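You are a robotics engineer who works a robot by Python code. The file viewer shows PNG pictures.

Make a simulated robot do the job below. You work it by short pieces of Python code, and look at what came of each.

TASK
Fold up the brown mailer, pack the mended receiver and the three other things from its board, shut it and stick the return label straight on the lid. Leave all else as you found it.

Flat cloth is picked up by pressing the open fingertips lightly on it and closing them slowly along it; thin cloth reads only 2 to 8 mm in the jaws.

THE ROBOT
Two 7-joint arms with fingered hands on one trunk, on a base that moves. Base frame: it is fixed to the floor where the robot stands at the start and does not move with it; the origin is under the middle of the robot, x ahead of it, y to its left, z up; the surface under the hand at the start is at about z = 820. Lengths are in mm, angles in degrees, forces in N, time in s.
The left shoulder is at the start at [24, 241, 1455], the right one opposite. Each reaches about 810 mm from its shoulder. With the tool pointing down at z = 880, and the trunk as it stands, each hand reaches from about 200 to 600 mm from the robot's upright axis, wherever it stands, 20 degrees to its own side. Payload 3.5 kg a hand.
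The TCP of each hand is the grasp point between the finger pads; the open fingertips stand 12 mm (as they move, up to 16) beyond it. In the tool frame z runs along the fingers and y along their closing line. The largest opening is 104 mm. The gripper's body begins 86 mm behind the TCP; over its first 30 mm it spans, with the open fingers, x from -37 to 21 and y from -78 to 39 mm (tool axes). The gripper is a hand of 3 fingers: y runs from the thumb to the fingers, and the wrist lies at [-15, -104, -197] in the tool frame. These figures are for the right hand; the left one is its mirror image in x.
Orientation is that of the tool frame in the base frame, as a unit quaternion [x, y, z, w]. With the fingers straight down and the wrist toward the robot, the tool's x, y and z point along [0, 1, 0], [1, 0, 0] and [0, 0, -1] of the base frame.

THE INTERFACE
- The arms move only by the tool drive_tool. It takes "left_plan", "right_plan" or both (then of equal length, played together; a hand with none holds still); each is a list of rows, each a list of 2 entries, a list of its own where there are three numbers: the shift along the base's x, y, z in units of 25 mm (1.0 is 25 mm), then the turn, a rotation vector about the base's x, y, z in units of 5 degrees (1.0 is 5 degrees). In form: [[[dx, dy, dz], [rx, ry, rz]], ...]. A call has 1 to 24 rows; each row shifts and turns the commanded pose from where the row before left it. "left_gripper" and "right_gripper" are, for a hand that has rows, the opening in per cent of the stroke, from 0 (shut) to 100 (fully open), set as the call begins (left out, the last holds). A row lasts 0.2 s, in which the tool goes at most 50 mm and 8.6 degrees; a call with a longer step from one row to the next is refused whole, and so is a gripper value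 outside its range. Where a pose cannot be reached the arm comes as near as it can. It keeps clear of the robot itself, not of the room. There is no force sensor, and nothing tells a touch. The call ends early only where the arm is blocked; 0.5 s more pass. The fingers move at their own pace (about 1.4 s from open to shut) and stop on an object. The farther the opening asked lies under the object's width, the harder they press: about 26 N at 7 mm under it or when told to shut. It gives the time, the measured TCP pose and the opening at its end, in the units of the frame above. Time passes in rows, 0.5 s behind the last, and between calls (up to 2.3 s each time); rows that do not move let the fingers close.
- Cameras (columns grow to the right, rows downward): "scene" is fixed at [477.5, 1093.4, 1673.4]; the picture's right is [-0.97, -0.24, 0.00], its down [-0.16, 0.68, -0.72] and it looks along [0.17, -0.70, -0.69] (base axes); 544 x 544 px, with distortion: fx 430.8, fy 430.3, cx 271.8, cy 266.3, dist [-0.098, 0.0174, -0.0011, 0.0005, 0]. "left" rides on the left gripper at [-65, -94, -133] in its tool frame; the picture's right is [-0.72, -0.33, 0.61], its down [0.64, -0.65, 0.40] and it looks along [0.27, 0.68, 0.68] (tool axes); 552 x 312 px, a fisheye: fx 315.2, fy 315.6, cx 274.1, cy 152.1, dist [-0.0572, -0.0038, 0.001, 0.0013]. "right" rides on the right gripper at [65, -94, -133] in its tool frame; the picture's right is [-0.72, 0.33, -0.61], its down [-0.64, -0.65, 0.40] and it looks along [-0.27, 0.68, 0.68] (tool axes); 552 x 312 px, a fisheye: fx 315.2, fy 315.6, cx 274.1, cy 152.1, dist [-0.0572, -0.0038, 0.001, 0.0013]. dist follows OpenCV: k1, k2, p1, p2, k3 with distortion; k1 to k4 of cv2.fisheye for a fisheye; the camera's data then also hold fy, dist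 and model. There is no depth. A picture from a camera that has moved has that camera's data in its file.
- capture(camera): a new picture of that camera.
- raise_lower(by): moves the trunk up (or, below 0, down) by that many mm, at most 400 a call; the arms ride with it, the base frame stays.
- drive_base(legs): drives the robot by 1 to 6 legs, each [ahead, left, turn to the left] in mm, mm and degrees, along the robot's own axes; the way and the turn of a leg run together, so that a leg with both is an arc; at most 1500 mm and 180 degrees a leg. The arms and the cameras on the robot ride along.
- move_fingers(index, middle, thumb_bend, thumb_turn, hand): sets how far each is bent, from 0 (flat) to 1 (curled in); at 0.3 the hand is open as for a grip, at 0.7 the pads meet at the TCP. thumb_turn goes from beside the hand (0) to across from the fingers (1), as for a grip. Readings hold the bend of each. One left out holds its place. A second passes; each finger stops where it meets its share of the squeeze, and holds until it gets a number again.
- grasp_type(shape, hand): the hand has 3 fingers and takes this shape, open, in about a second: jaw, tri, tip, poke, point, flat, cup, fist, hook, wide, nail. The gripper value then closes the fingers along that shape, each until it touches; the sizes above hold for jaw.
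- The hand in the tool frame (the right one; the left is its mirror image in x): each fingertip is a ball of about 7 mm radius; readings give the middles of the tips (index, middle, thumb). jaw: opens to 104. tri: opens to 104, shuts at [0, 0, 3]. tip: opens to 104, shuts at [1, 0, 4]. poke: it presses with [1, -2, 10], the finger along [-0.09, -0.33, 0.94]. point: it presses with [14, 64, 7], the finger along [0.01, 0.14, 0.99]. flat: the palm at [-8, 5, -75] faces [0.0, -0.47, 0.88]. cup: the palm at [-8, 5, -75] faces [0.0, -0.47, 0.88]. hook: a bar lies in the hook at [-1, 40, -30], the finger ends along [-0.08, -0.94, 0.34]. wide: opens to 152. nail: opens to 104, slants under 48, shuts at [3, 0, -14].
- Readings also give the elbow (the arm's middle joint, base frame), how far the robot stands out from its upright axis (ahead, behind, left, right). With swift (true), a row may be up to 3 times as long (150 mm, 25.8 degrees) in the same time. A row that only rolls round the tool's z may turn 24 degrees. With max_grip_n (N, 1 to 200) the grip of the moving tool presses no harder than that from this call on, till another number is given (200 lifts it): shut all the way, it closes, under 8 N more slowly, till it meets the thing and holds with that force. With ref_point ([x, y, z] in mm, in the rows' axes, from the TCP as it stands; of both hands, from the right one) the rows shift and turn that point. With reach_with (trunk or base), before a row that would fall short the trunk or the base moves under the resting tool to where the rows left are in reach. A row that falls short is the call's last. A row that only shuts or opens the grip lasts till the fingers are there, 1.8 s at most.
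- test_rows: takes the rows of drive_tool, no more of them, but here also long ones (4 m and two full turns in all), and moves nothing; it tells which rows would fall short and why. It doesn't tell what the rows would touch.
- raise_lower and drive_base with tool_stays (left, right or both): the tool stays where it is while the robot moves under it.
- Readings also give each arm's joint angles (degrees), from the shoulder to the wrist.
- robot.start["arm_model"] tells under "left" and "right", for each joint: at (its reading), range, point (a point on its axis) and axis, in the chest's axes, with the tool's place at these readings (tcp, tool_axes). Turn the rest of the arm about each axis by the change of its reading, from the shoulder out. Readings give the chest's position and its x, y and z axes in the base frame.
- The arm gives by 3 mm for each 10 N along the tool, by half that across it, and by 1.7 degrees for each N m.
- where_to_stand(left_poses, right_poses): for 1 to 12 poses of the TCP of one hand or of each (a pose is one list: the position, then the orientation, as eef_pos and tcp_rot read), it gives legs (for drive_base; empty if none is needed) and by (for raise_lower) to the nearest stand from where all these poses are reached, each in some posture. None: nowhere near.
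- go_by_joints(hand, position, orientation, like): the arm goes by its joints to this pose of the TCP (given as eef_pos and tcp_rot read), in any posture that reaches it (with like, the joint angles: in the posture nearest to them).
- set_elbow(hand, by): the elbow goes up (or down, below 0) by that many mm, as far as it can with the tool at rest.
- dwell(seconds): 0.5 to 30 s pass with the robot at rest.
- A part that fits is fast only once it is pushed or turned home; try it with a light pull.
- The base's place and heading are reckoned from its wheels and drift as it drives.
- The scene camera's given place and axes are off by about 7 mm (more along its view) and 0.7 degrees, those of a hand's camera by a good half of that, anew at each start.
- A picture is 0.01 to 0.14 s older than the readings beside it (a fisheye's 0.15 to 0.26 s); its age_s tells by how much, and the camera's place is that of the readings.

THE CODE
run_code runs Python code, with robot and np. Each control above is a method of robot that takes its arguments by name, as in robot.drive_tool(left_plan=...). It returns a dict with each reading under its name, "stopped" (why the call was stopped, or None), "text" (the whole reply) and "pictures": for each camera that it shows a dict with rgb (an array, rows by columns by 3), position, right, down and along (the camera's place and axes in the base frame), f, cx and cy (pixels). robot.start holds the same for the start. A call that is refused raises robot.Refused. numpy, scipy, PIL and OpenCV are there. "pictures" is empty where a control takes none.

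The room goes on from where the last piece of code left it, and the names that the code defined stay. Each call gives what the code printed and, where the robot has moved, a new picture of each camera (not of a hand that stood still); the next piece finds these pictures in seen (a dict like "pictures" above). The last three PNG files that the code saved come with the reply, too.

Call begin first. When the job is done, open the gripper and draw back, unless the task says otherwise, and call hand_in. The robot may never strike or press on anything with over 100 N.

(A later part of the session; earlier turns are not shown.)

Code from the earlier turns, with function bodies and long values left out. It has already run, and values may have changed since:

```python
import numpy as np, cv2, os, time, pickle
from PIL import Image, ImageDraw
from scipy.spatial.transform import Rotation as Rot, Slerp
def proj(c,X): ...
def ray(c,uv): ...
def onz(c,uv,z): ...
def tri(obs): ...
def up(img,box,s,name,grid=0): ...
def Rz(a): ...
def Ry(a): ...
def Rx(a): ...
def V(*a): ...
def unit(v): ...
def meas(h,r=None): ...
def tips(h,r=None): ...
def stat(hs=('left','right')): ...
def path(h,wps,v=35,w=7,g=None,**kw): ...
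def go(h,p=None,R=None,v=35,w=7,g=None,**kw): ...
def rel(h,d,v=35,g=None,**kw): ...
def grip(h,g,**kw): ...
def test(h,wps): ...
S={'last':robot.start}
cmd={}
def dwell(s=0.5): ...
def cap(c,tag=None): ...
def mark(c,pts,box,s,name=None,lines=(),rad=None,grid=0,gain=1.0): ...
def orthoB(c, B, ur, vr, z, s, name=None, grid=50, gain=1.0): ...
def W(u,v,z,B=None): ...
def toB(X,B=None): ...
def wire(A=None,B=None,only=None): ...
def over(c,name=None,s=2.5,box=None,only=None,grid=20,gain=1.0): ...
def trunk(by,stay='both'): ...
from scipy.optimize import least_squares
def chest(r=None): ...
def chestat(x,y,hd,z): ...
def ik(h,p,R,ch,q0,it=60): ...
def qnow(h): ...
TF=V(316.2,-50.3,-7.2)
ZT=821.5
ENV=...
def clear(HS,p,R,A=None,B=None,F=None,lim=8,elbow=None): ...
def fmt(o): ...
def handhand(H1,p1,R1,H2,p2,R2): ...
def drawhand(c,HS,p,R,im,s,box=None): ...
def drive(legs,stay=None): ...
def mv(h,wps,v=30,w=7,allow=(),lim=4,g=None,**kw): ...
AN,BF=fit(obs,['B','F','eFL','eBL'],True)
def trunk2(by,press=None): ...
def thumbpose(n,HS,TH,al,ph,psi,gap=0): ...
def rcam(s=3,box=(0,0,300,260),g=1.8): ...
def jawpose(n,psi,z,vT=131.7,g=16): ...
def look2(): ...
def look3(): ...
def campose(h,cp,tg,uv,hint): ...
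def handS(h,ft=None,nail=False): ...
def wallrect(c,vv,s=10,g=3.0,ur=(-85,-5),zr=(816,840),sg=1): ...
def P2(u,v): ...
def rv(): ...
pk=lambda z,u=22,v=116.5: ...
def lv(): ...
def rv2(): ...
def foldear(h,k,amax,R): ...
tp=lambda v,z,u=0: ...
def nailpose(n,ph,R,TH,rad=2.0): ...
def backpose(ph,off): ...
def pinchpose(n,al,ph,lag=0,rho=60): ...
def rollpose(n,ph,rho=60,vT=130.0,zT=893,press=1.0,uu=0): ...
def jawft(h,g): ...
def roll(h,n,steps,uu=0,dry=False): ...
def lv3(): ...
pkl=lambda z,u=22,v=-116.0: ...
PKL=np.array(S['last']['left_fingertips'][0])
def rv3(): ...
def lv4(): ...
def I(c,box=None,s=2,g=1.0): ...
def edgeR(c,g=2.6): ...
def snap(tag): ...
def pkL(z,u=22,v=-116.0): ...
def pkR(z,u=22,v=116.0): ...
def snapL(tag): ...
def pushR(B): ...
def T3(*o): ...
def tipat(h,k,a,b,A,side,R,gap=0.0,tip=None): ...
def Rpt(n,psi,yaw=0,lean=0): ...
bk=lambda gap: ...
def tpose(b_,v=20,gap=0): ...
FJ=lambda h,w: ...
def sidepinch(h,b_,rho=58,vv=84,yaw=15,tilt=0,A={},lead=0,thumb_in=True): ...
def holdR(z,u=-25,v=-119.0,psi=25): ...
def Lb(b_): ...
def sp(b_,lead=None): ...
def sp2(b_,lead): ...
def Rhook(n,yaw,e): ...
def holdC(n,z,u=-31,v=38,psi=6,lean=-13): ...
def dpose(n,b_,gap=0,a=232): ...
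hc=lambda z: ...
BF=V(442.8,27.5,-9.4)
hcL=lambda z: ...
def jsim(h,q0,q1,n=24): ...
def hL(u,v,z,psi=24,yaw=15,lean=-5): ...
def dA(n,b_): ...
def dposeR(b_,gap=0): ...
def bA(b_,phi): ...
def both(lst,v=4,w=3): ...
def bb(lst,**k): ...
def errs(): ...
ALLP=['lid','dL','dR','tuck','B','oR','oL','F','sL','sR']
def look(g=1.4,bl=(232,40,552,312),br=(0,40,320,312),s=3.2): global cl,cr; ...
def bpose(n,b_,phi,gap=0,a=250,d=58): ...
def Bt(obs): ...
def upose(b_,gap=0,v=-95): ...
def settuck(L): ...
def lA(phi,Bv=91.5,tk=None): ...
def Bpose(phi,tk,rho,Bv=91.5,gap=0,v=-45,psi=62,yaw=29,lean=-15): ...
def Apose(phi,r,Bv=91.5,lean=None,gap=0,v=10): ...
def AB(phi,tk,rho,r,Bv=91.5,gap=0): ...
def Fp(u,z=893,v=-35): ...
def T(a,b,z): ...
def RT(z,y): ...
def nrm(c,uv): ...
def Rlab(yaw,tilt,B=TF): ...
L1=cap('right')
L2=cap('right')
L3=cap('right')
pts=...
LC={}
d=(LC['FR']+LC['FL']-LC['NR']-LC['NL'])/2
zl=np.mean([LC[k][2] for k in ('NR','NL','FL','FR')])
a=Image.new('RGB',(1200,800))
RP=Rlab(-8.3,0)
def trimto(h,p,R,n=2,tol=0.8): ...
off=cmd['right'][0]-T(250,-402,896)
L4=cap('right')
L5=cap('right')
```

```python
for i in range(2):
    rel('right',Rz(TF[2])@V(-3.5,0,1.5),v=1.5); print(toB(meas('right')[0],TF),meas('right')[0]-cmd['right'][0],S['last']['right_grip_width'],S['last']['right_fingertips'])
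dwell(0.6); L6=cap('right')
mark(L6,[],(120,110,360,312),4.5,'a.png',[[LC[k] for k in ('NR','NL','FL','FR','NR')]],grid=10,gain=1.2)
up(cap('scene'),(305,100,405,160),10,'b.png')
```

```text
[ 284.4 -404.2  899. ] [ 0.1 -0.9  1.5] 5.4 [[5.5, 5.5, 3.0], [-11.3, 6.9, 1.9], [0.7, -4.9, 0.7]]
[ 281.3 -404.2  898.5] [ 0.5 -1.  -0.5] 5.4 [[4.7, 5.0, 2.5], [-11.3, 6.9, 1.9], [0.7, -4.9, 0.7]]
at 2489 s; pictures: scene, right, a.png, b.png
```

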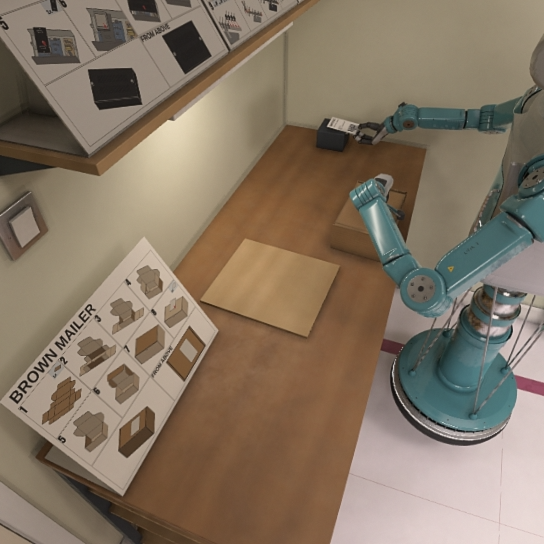

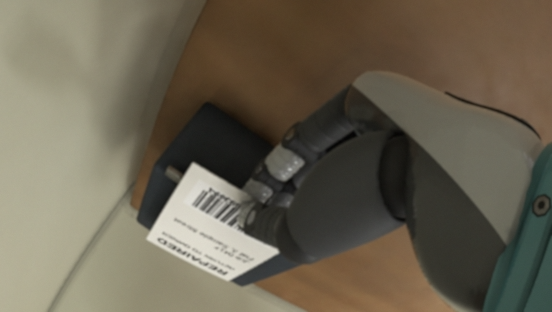

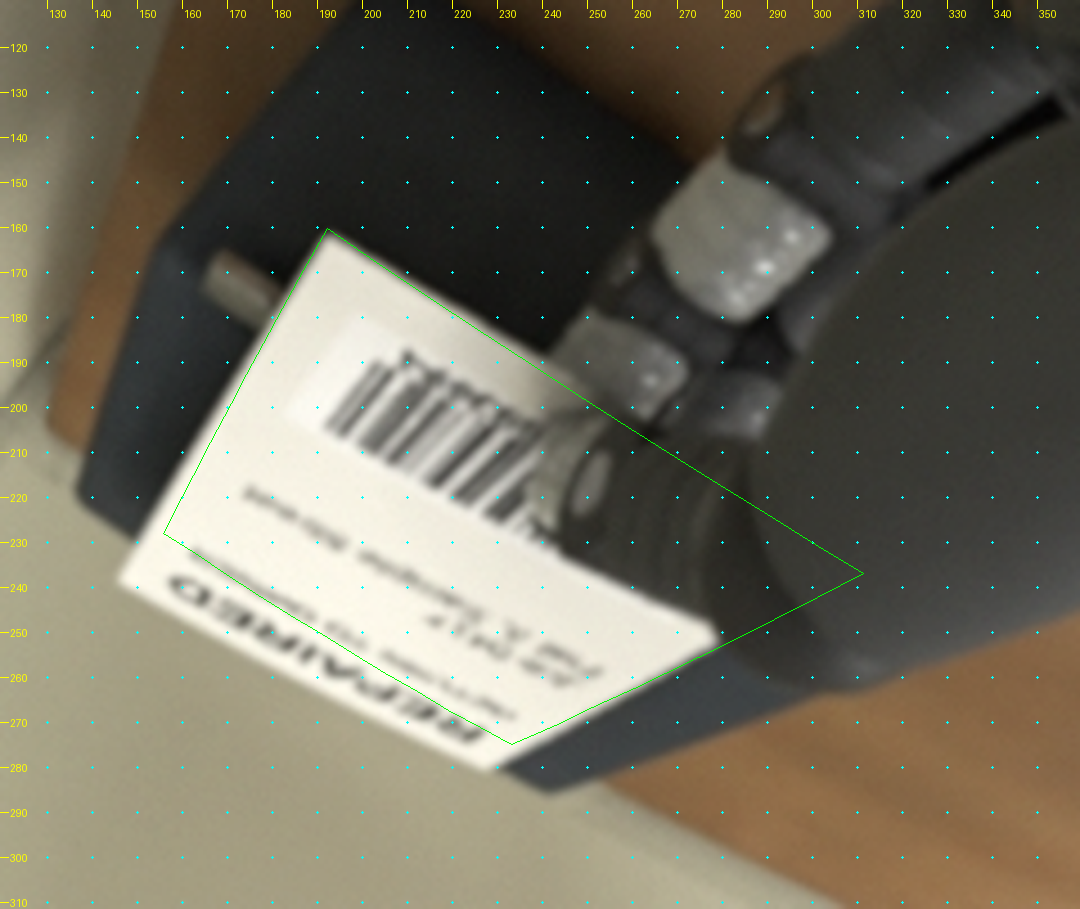

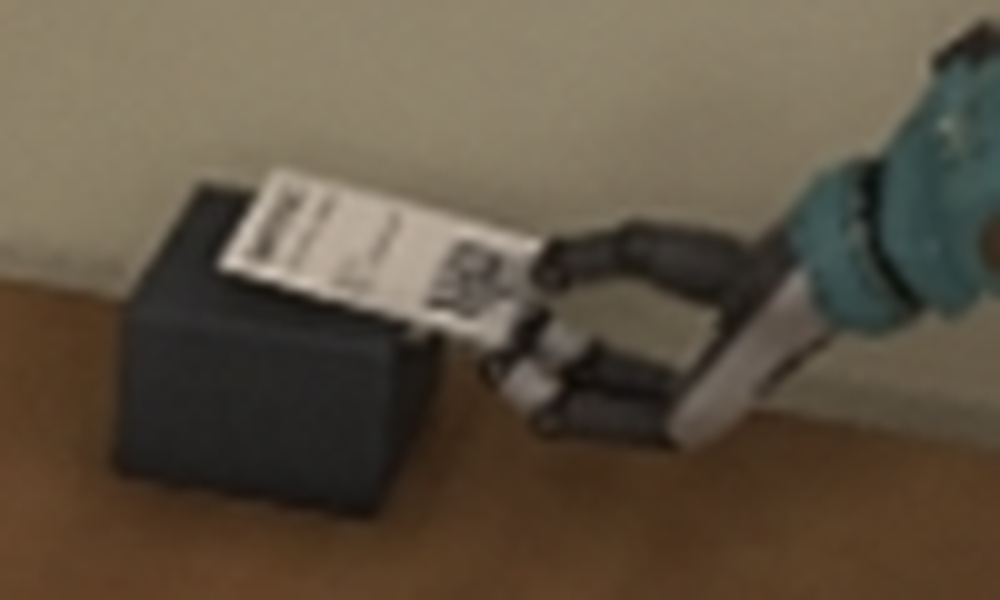

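```python
path('right',[(T(268,-400,915),RP),(T(245,-380,965),RP),(T(215,-320,1000),Rlab(-10,5))],v=8,w=3); dwell(0.8); stat('right')
L7=cap('right'); up(L7,(120,130,320,312),5.5,'a.png',grid=10)
up(cap('scene'),(305,90,425,160),9,'b.png',grid=10)
```

```text
right p [ 490.2 -396.9  998.6] err [ 0.8 -2.2 -1.4] a 0.3 w 5.3 jaw q [26, 62, -23, 117, 32, -66, -134] elb [52, -416, 1078]
at 2494 s; pictures: scene, right, a.png, b.png
```

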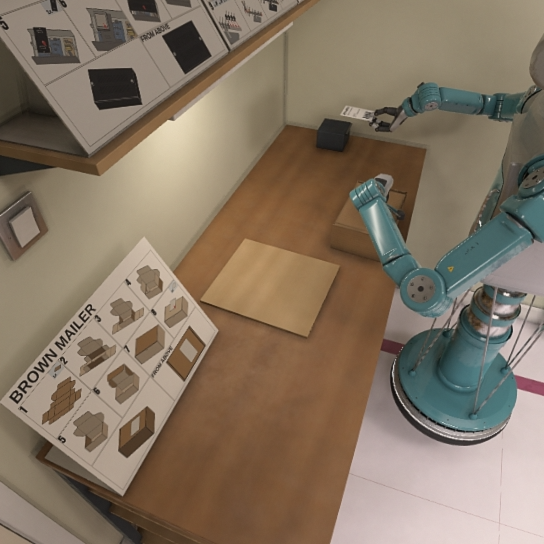

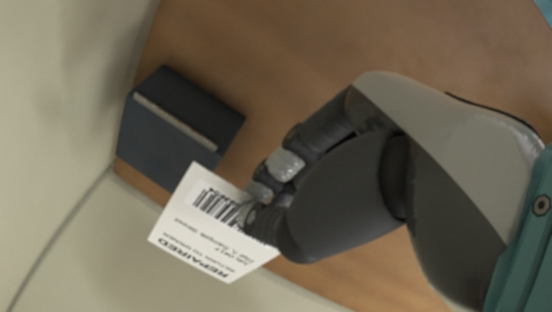

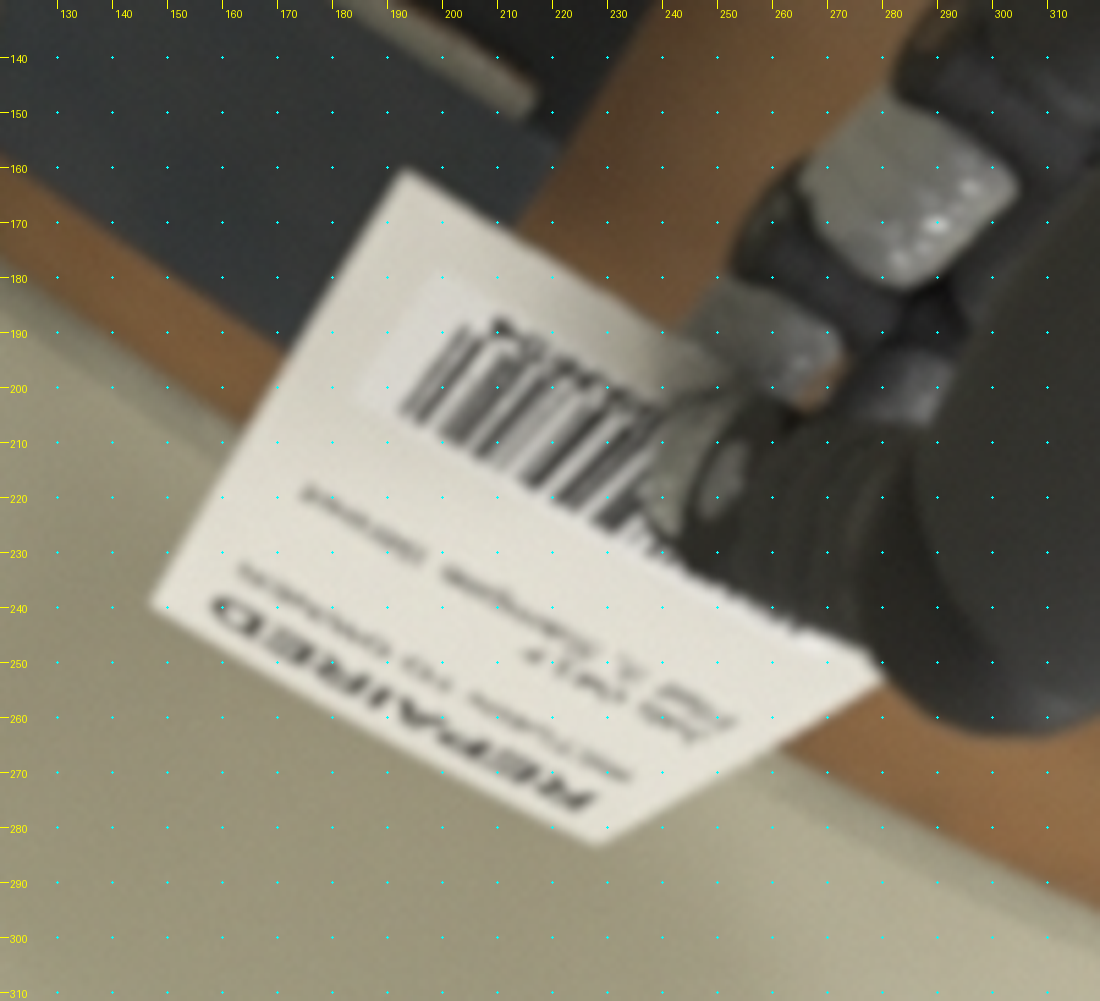

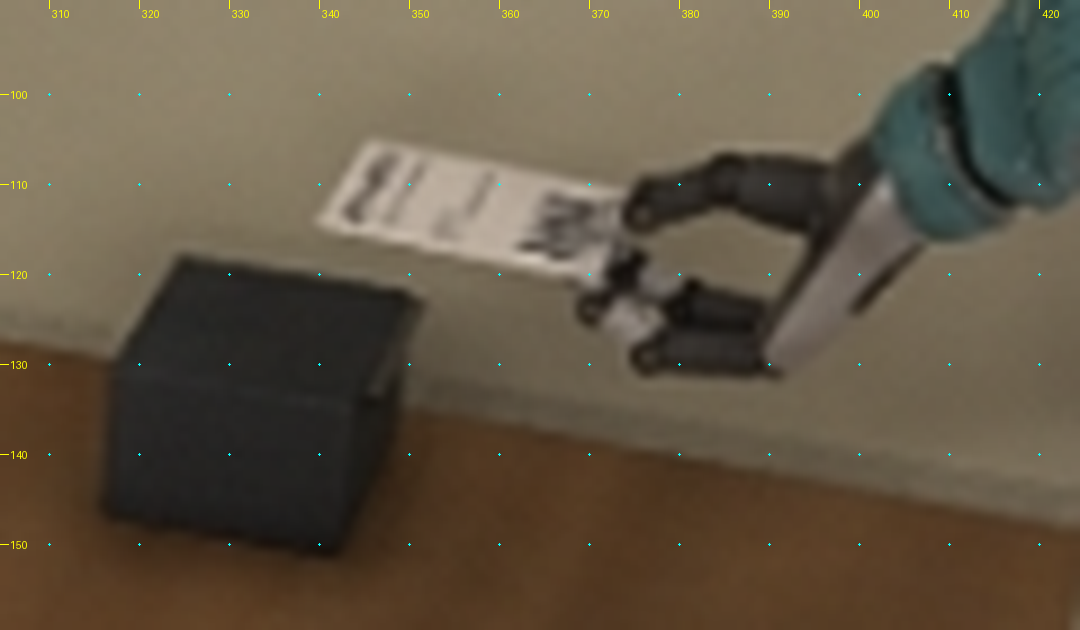

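```python
LW,LL=77.5,115.5
LCn={'NR':V(-LL/2,-LW/2,0),'NL':V(-LL/2,LW/2,0),'FL':V(LL/2,LW/2,0),'FR':V(LL/2,-LW/2,0)}
def fitlab(obs,pose,x0=None,pinch=True,show=True):
    p,R=pose; R0=R.T@Rlab(0,0,V(0,0,0)).T@np.eye(3)
    Rn=Rlab(0,0,V(0,0,0)).T   # label axes in the tool frame for a level, unturned label
    def un(x): return x[:3],Rn@Rz(x[3])@Ry(x[4])@Rx(x[5])
    def f(x):
        t,M=un(x); r=[]
        for c,uv,k in obs:
            X=lambda k:p+R@(t+M@LCn[k])
            if isinstance(k,str): r+=list(proj(c,X(k))[0]-uv)
            else:
                n=unit(np.cross(X(k[0])-c['position'],X(k[1])-c['position'])); r+=[c['f']*(n@ray(c,uv)[0])]
        if pinch: r+=[1.0*(M[:,2]@(V(0,-0.3,2.5)-t))]
        return np.array(r)
    s=least_squares(f,V(5,-6,48,10,-7,0) if x0 is None else x0)
    if show: print('label in tool',s.x,'res',s.fun)
    return un(s.x)
obs=[(L7,(193,159.6),'NR'),(L7,(146.3,239.6),'FR'),(L7,(228,284),'FL'),(L7,(230,183.3),('NR','NL')),(L7,(275,256.3),('NL','FL'))]
tL,ML=fitlab(obs,L7['tcp'])
print('pinch in label frame',ML.T@(V(0,-0.3,2.5)-tL))
rel('left',[0,0,50],v=12)
dwell(0.5); c=cap('left'); over(c,'b.png',3,(230,60,552,312),only=ALLP,grid=20,gain=1.5)
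drive([[-135.,0.,0.]]); stat(); print(toB(np.r_[S['last']['robot x, y, heading'][:2],0]))
cs=cap('scene'); im=I(cs,(330,80,460,160),8); drawhand(cs,handS('right'),*meas('right'),im,8,(330,80)).save('a.png')
```

```text
label in tool [-2.4 -5.5 49.4  9.1 -6.6 -3.7] res [-0.3  0.2 -0.4 -0.2  0.2 -0.1  0.3  0.6  0.5]
pinch in label frame [-46.9   5.    0.5]
base [-120.6, 123.5, -10.9] None []
left p [286.5  67.9 995.5] err [0. 0. 0.] a 0.0 w 0.0 poke q [48, 35, -43, 112, 92, -60, -37] elb [197, 471, 1031]
right p [ 358.3 -371.6  999.6] err [0. 0. 0.] a 0.0 w 5.2 jaw q [26, 62, -23, 117, 32, -66, -134] elb [-78, -393, 1079]
[-571.5    2.7    0. ]
at 2498 s; pictures: scene, right, left, b.png, a.png
```

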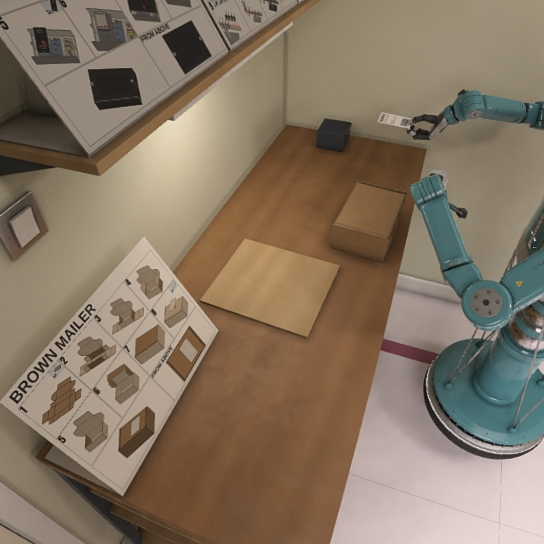

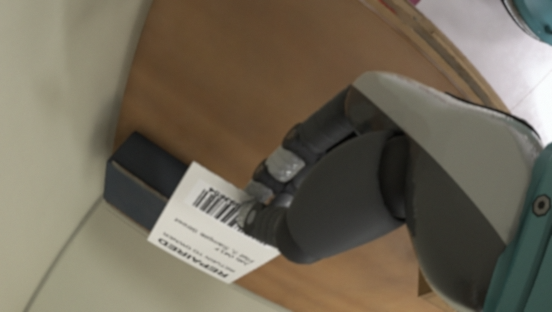

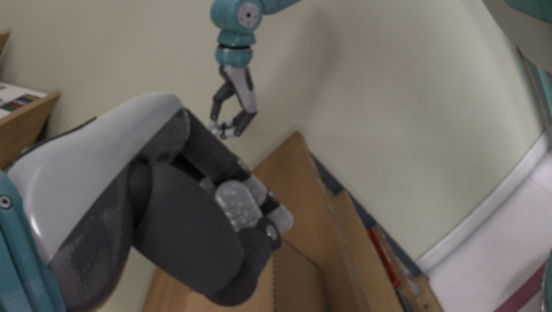

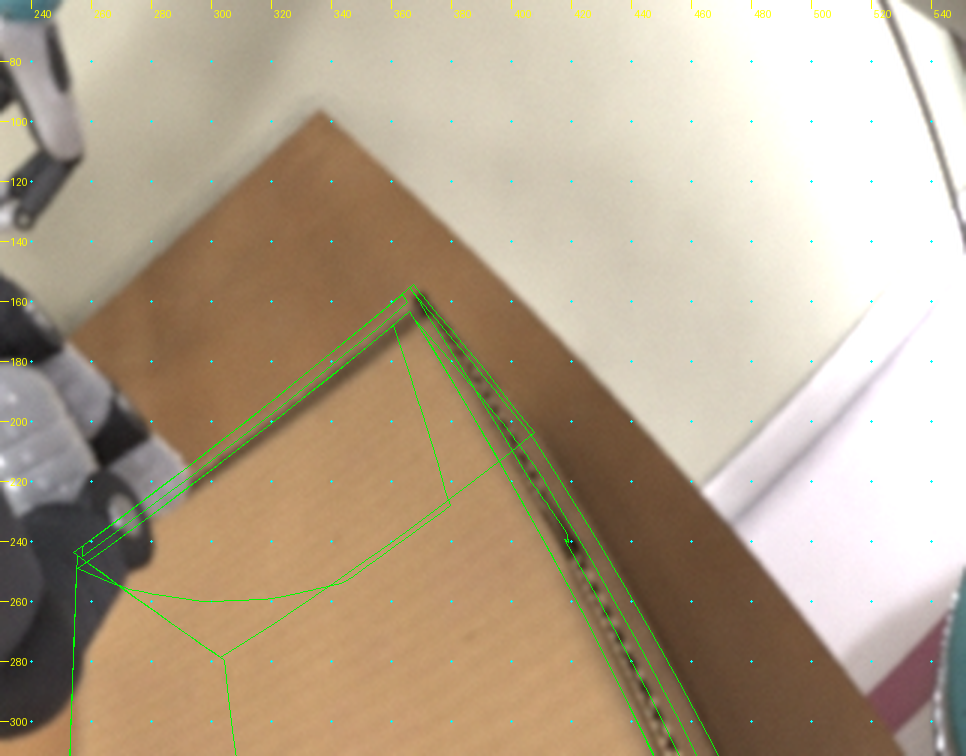

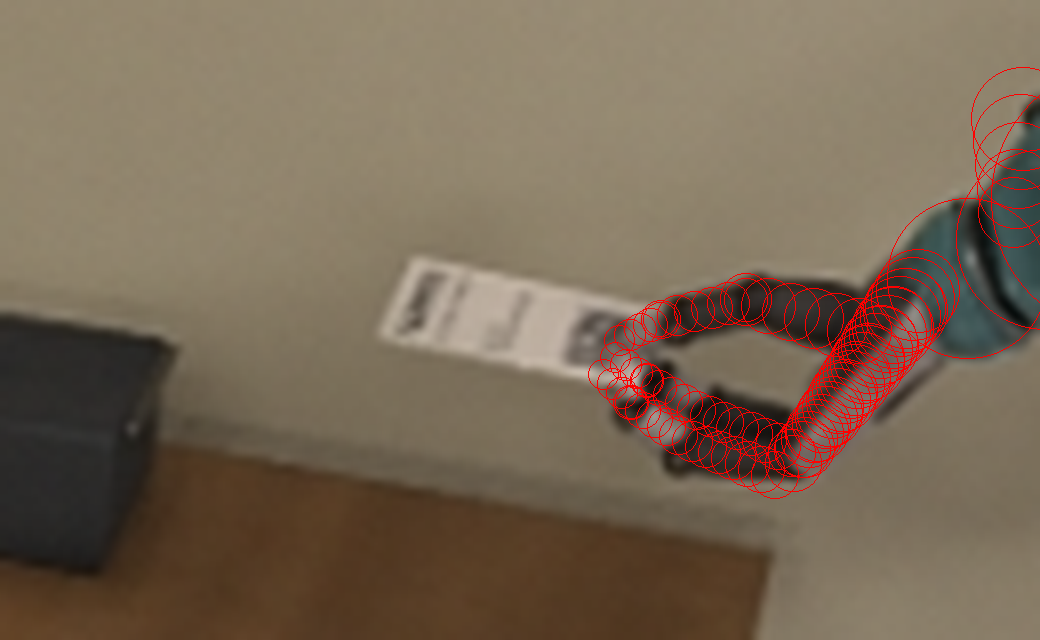

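```python
AN.update(lA(91,90,90)); AN['F']=90
def labpose(tau,dz=0,uf=LL/2,v=-20,yaw=0,zf=911.6):
    Mw=Rz(BF[2]+yaw)@Ry(tau); c_=W(uf,v,zf+dz)-Mw@V(LL/2,0,0)
    R=Mw@ML.T; return c_-R@tL,R
HR=handS('right'); HL=handS('left')
def pinL(u,v,z,psi=26,yaw=20,lean=0): 
    R=Rpt('L',psi,yaw,lean); return (W(u,v,z)-R@PKL,R)
for tau in (18,22,26):
    p,R=labpose(tau); q,e,P=ik('right',p,R,chest(),V(44,5,-58,107,4,-103,-121),200)
    print(tau,toB(p),np.round(q).astype(int).tolist(),'%.0f'%e,toB(P[3]),fmt(clear(HR,p,R,lim=25)),handhand(HR,p,R,HL,*pinL(48,-20,922)))
    print('   PIP',toB(p+R@V(-12,46,-27)),'DIP',toB(p+R@V(-12,26,-6)),'MCP',toB(p+R@V(-14,37,-77)))
print(test('left',[pinL(-20,150,1020),pinL(40,70,970),pinL(48,-20,940),pinL(48,-20,915)])[:300])
p,R=labpose(22,60)
wR=[(W(-60,-250,1020),Rot.from_rotvec(Rot.from_matrix(R@cmd['right'][1].T).as_rotvec()*0.5).as_matrix()@cmd['right'][1]),(p,R),labpose(22)]
print(test('right',wR)[:300])
```

```text
18 [-44.  -14.6 945.2] [51, -3, -54, 94, 9, -109, -117] 0 [-294.6 -201.7 1007.2] md1/F:12 md2/F:12 md2/lid:15 md1/lid:16 ix2/F:16 md2/tuck:16 ix1/F:16 md3/lid:16 md1/tuck:16 (61, 'md3', 'th2')
   PIP [-85.4   4.2 914.8] DIP [-58.3  -0.2 924.1] MCP [-126.    13.1  944. ]
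22 [-41.4 -14.6 952.2] [53, -5, -52, 91, 13, -112, -118] 0 [-285.5 -196.  1018.5] md1/F:22 md2/F:22 md2/lid:24 md3/lid:24 md1/lid:25 (58, 'md3', 'th2')
   PIP [-84.8   4.2 924.8] DIP [-57.1  -0.2 932.1] MCP [-123.3   13.1  956.7]
26 [-38.4 -14.6 959.1] [58, -4, -53, 88, 21, -113, -116] 0 [-271.  -196.9 1036.9]  (55, 'md3', 'th2')
   PIP [-83.5   4.2 934.7] DIP [-55.4  -0.2 940.1] MCP [-119.7   13.1  969.3]
every row is in reach
left fingertips at the last pose, as now bent (base frame): [[488.0, 1.0, 914.0], [494.0, 29.0, 957.0], [480.0, 22.0, 952.0]]
right hand would fall short: row 3 (row 3: the arm would meet the other arm; short by 21.0 mm and 0.0 degrees; the last pose is in reach with the trunk moved by -50.0 mm; with reach_with the robot looks for a place from which the rows are in reach)
right fingertips at the last pose, as now bent (bas
at 2498 s; pictures: scene
```

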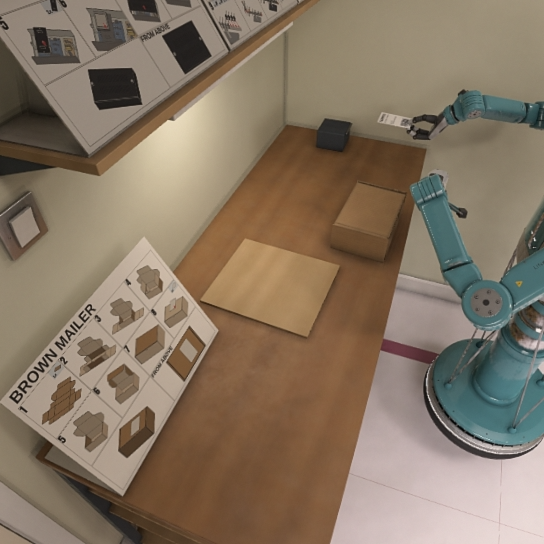

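```python
b=S['last']['robot x, y, heading']
for zc in (1214,1270,1320):
    ch=chestat(b[0],b[1],b[2],zc)
    q,e,P=ik('right',*labpose(22),ch,V(44,5,-58,107,4,-103,-121),200); q2,e2,P2_=ik('left',*pinL(48,-20,915),ch,V(44,20,-32,90,88,-74,-51),200)
    print(zc,np.round(q).astype(int).tolist(),'%.0f'%e,'| L',np.round(q2).astype(int).tolist(),'%.0f'%e2)
mv('left',[pinL(-120,120,1010,30,10),pinL(-10,170,990,40,10)],v=20,w=5); stat('left')
dwell(0.5); cl=cap('left'); over(cl,'b.png',3,(230,60,552,312),only=ALLP,grid=20,gain=1.5)
```

```text
1214 [52, -5, -53, 91, 13, -112, -118] 0 | L [55, 7, -32, 57, 78, -57, -58] 0
1270 [48, -4, -55, 84, 11, -102, -118] 0 | L [56, 2, -29, 38, 84, -54, -76] 0
1320 [44, -4, -57, 76, 10, -92, -117] 0 | L [66, -8, -25, 4, 97, -52, -106] 12
left ik 0 margin 31 hands (331, 'md1', 'wrist') | 
left p [464.9 199.7 991.9] err [1.3 0.2 0.5] a 0.2 w 0.0 poke q [51, 34, -26, 67, 116, -76, -75] elb [207, 470, 1046]
at 2502 s; pictures: scene, left, b.png
```

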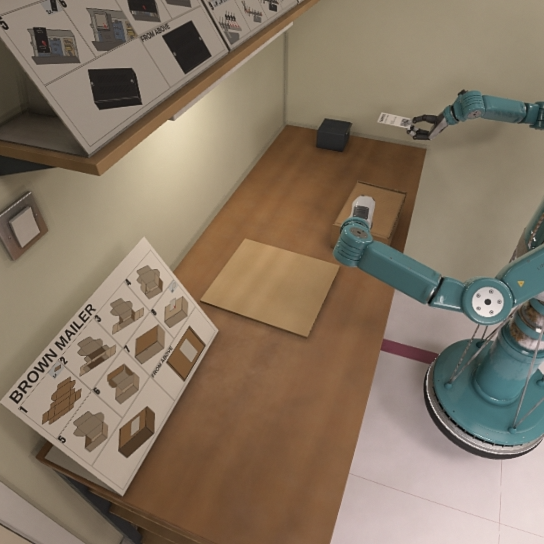

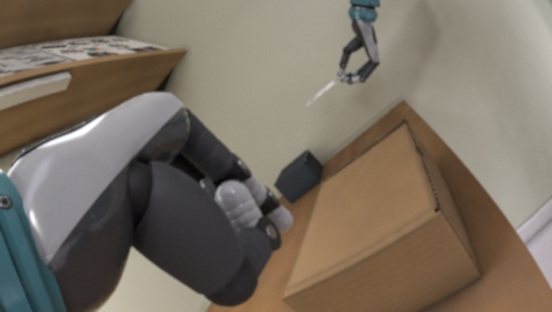

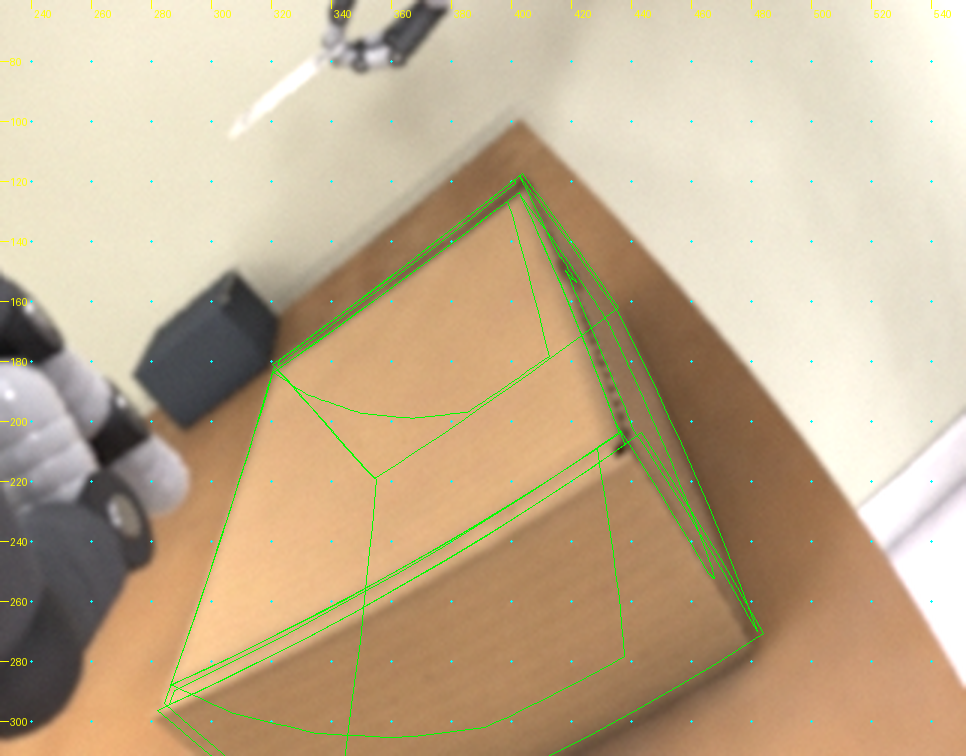

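```python
trunk(30)
p,R=labpose(22,55)
wR=[(W(-60,-250,1020),Rot.from_rotvec(Rot.from_matrix(R@cmd['right'][1].T).as_rotvec()*0.5).as_matrix()@cmd['right'][1]),(p,R)]
print(test('right',wR+[labpose(22)])[:300])
mv('right',wR,v=14,w=3); dwell(0.8); stat('right')
cr=cap('right'); cl=cap('left')
def labw(pose=None):
    p,R=pose or meas('right'); return [p+R@(tL+ML@LCn[k]) for k in ('NR','NL','FL','FR','NR')]
tgt=[W(u,v-20,911.5) for u,v in ((-LL/2,-LW/2),(-LL/2,LW/2),(LL/2,LW/2),(LL/2,-LW/2),(-LL/2,-LW/2))]
mark(cr,[],(0,60,330,312),3.4,'c.png',wire(only=['lid','sL','sR','F'])+[labw(),tgt],grid=20,gain=1.2)
mark(cl,[],(260,20,552,312),3.4,'b.png',wire(only=['lid','sL','sR','F','oL'])+[labw(),tgt],grid=20,gain=1.3)
```

```text
trunk [-86.8, 120.1, 1242.0] None []
every row is in reach
right fingertips at the last pose, as now bent (base frame): [[399.0, 15.0, 947.0], [403.0, 29.0, 945.0], [403.0, 18.0, 957.0]]
right ik 0 margin 14 hands (164, 'md2', 'ix3') | 
right p [ 400.8   19.3 1007.5] err [ 1.3 -0.6  0.3] a 0.2 w 0.8 jaw q [72, 4, -72, 90, 41, -104, -99] elb [164, -168, 1133]
at 2511 s; pictures: scene, right, c.png, b.png
```

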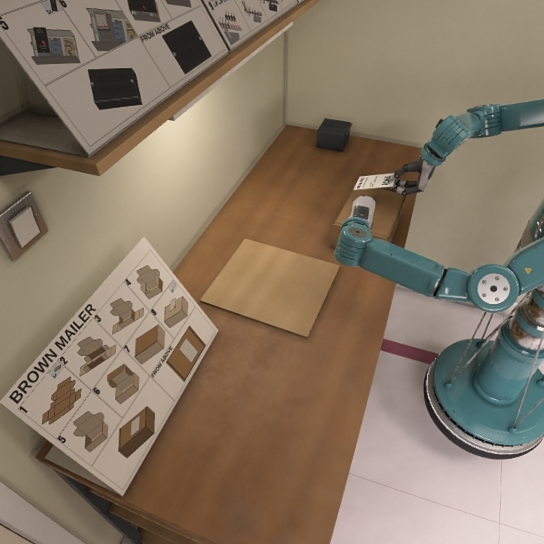

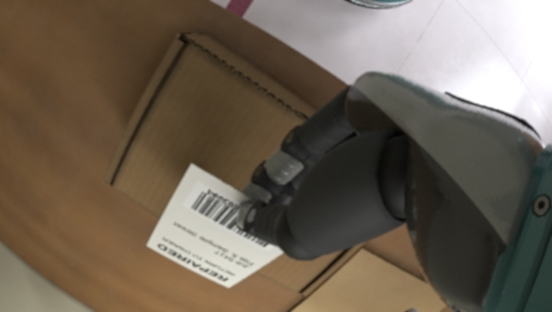

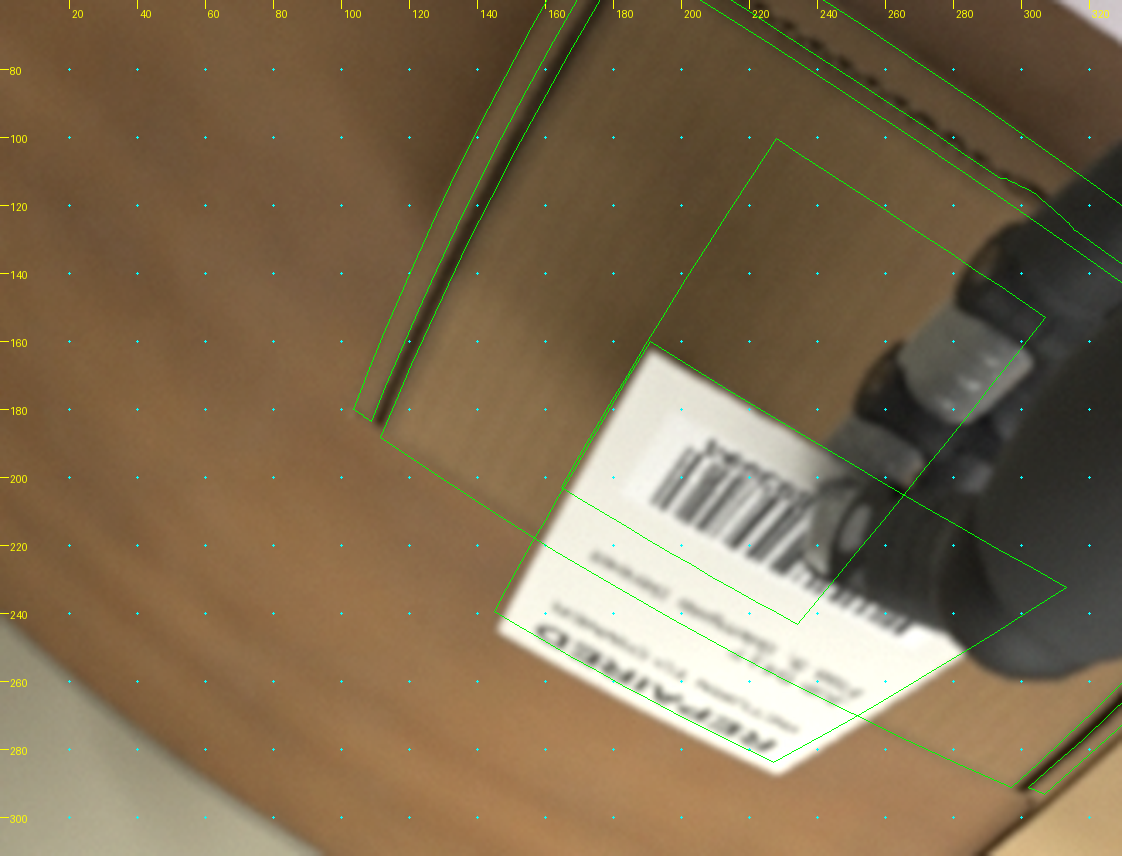

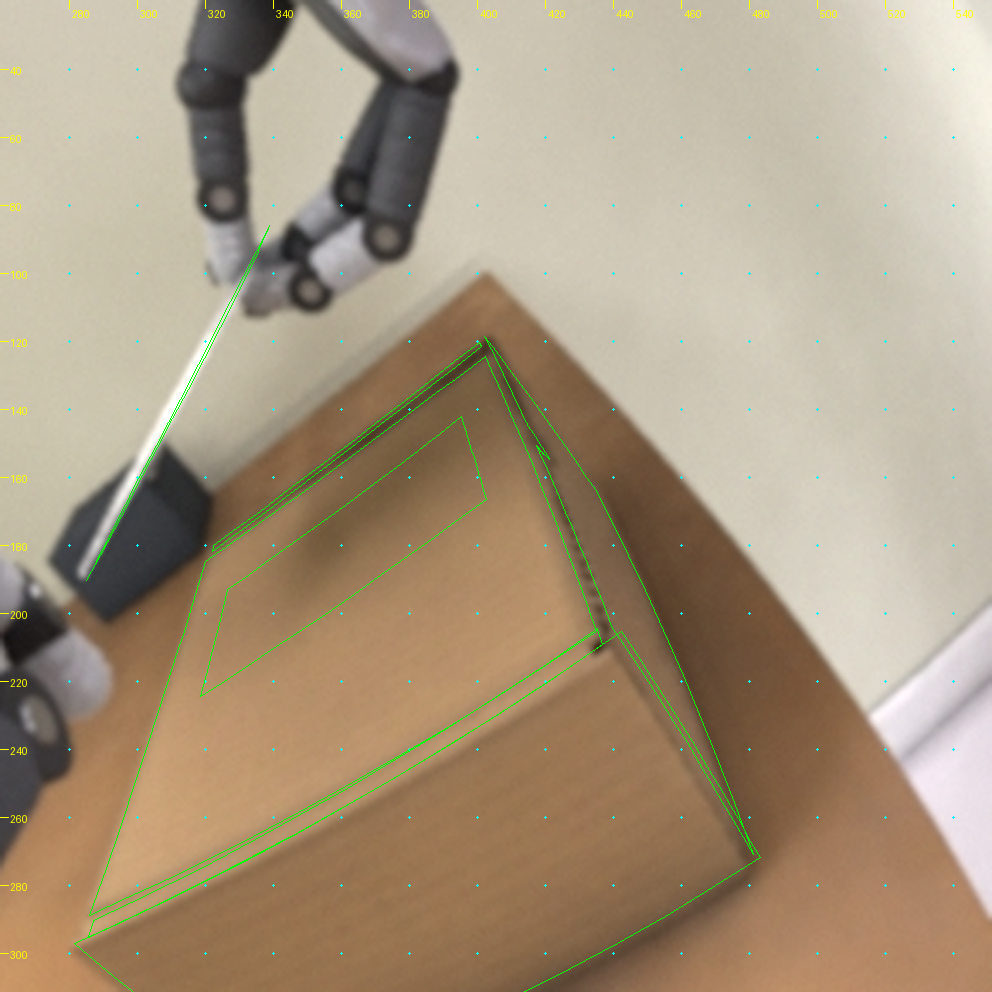

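```python
print(S['last']['right_fingertips'])
up(cr,(120,130,320,312),5.5,'a.png',grid=10)
orthoB(cr,BF,(-110,110),(-150,150),911,4,'b.png',grid=20,gain=1.5)
```

```text
[[4.9, 4.7, 4.1], [-10.3, 6.8, 3.6], [0.9, -5.7, 1.9]]
at 2511 s; pictures: a.png, b.png
```

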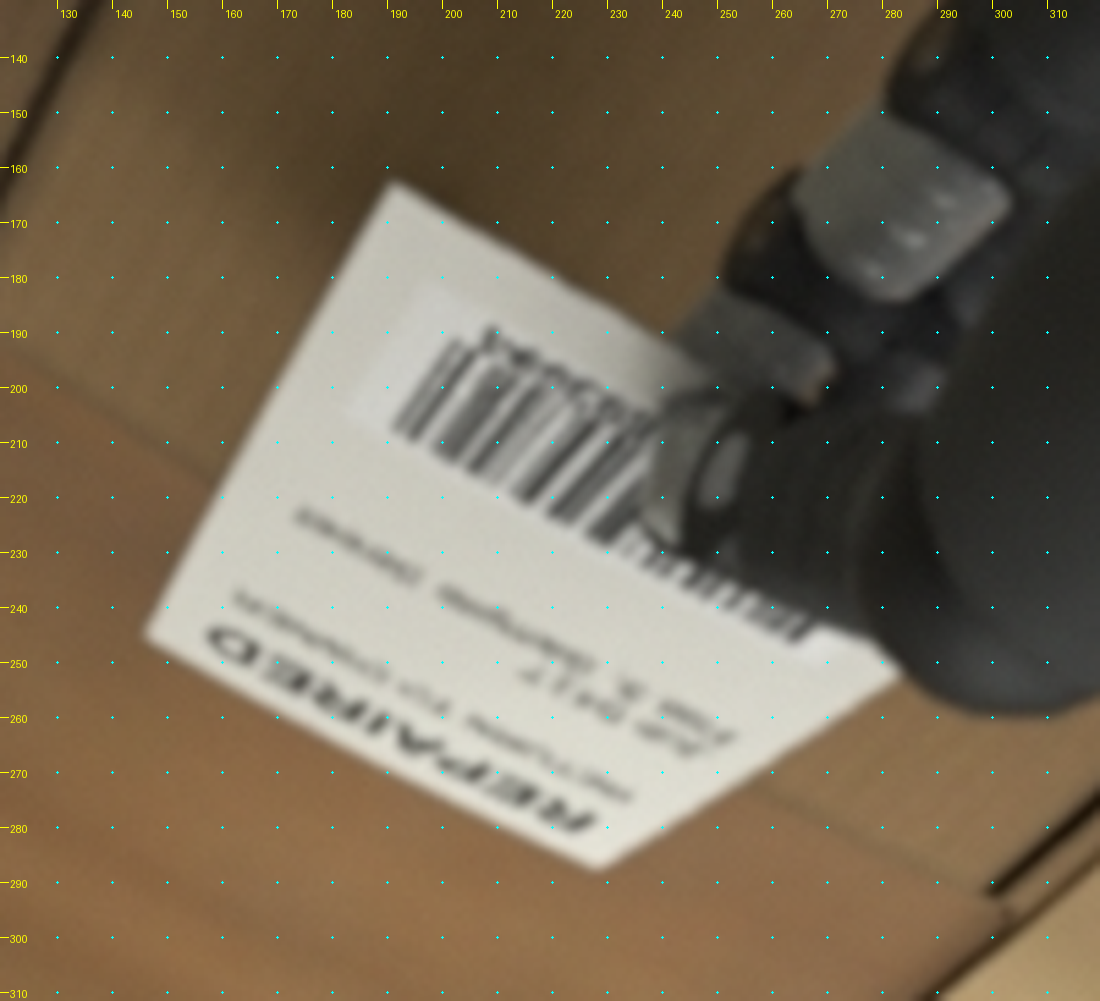

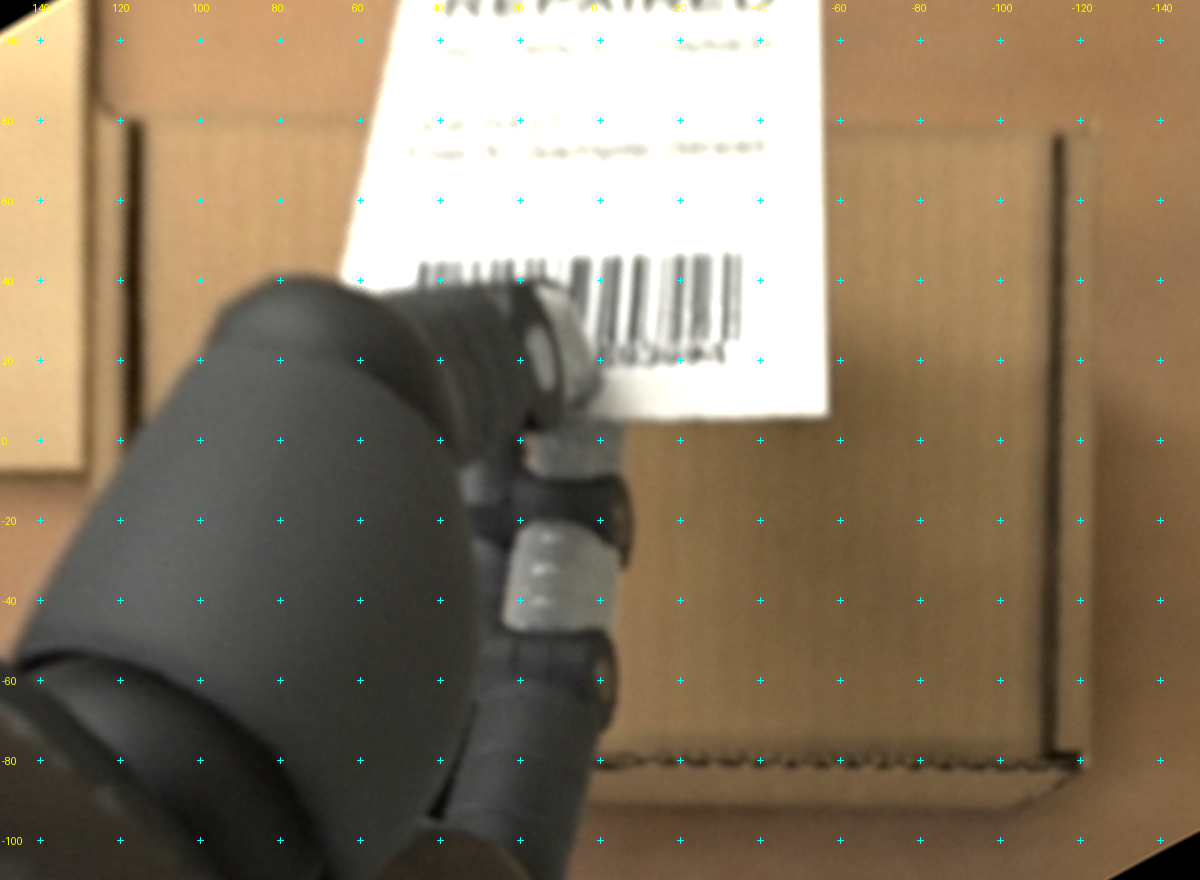

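```python
BF=np.r_[W(-1.0,1.6,0)[:2],BF[2]-0.85]
obs=[(cr,(191,161.8),'NR'),(cr,(145.3,245.2),'FR'),(cr,(228.3,288.2),'FL'),(cr,(230,184.8),('NR','NL')),(cr,(275,257.8),('NL','FL'))]
tL,ML=fitlab(obs,cr['tcp']); print('pinch in label frame',ML.T@(V(0,-0.3,2.5)-tL))
p,R=meas('right')
J={}
for k,uv,x in (('mDIP',(351,105),-19),('mPIP',(373,89),-21),('iDIP',(346,91),0),('iPIP',(363,75),-1)):
    o=R.T@(np.array(cl['position'])-p); d=R.T@ray(cl,uv)[0]; X=o+d*(x-o[0])/d[0]; J[k]=X; print(k,X,'dist',np.linalg.norm(X-o))
for tau in (19,20,21,22):
    p,R=labpose(tau); print(tau,toB(p),{k:toB(p+R@X).round(0).tolist() for k,X in J.items()})
print(toB(np.array(labw())))
```

```text
label in tool [-3.8 -7.2 49.2 10.1 -8.5 -4.5] res [-0.2 -0.1 -0.4 -0.1  0.2 -0.2 -0.   0.5  0.5]
pinch in label frame [-47.2   4.4   0.5]
mDIP [-19.   21.5  -7.9] dist 316.8283923311237
mPIP [-21.   36.1 -32.9] dist 307.30692071108837
iDIP [  0.   11.1 -13.4] dist 333.25930467098345
iPIP [ -1.   22.  -37.1] dist 325.3942403526049
19 [-43.6 -15.2 947.1] {'mDIP': [-57.0, 6.0, 932.0], 'mPIP': [-85.0, 14.0, 930.0], 'iDIP': [-60.0, -12.0, 944.0], 'iPIP': [-86.0, -6.0, 945.0]}
20 [-43.  -15.2 948.9] {'mDIP': [-57.0, 6.0, 934.0], 'mPIP': [-85.0, 14.0, 933.0], 'iDIP': [-60.0, -12.0, 946.0], 'iPIP': [-85.0, -6.0, 947.0]}
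21 [-42.3 -15.2 950.6] {'mDIP': [-56.0, 6.0, 936.0], 'mPIP': [-84.0, 14.0, 935.0], 'iDIP': [-59.0, -12.0, 948.0], 'iPIP': [-85.0, -6.0, 950.0]}
22 [-41.6 -15.2 952.3] {'mDIP': [-56.0, 6.0, 938.0], 'mPIP': [-84.0, 14.0, 938.0], 'iDIP': [-59.0, -12.0, 950.0], 'iPIP': [-84.0, -6.0, 952.0]}
[[ -45.   -60.9 1010. ]
 [ -47.9   16.5 1009.5]
 [  60.7   20.3  970.2]
 [  63.5  -57.2  970.7]
 [ -45.   -60.9 1010. ]]
at 2511 s; pictures: none, as the robot has not moved
```

```python
path('right',[labpose(19,25),labpose(18,8)],v=5,w=2); stat('right')
mv('left',[pinL(35,70,965,30,18),pinL(48,-12,950)],v=12,w=4); dwell(0.6); stat()
cr=cap('right'); cl=cap('left')
tgt=[W(u,v-20,911.5) for u,v in ((-LL/2,-LW/2),(-LL/2,LW/2),(LL/2,LW/2),(LL/2,-LW/2),(-LL/2,-LW/2))]
print(toB(np.array(labw())))
def look2_():
    mark(cr,[],(60,90,360,312),3.6,'c.png',wire(only=['lid'])+[labw(),tgt],grid=20,gain=1.2)
    mark(cl,[],(230,0,552,312),3.2,'b.png',wire(only=['lid'])+[labw(),tgt],grid=20,gain=1.3)
look2_()
```

```text
right p [395.9  21.2 951.7] err [ 0.  -1.  -1.6] a 0.3 w 0.8 jaw q [69, 5, -79, 89, 37, -96, -94] elb [155, -170, 1111]
left ik 0 margin 33 hands (66, 'cam', 'wrist') | 
left p [490.3  12.4 951.3] err [ 0.6  0.8 -0.7] a 0.2 w 0.0 poke q [61, 11, -45, 53, 93, -52, -62] elb [238, 343, 1089]
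right p [395.8  21.1 951.6] err [-0.1 -1.1 -1.7] a 0.3 w 0.8 jaw q [69, 5, -79, 89, 37, -97, -94] elb [158, -166, 1113]
[[-52.  -59.8 953.6]
 [-52.   17.7 953.5]
 [ 58.1  17.6 918.3]
 [ 58.  -59.9 918.4]
 [-52.  -59.8 953.6]]
at 2519 s; pictures: scene, right, left, c.png, b.png
```

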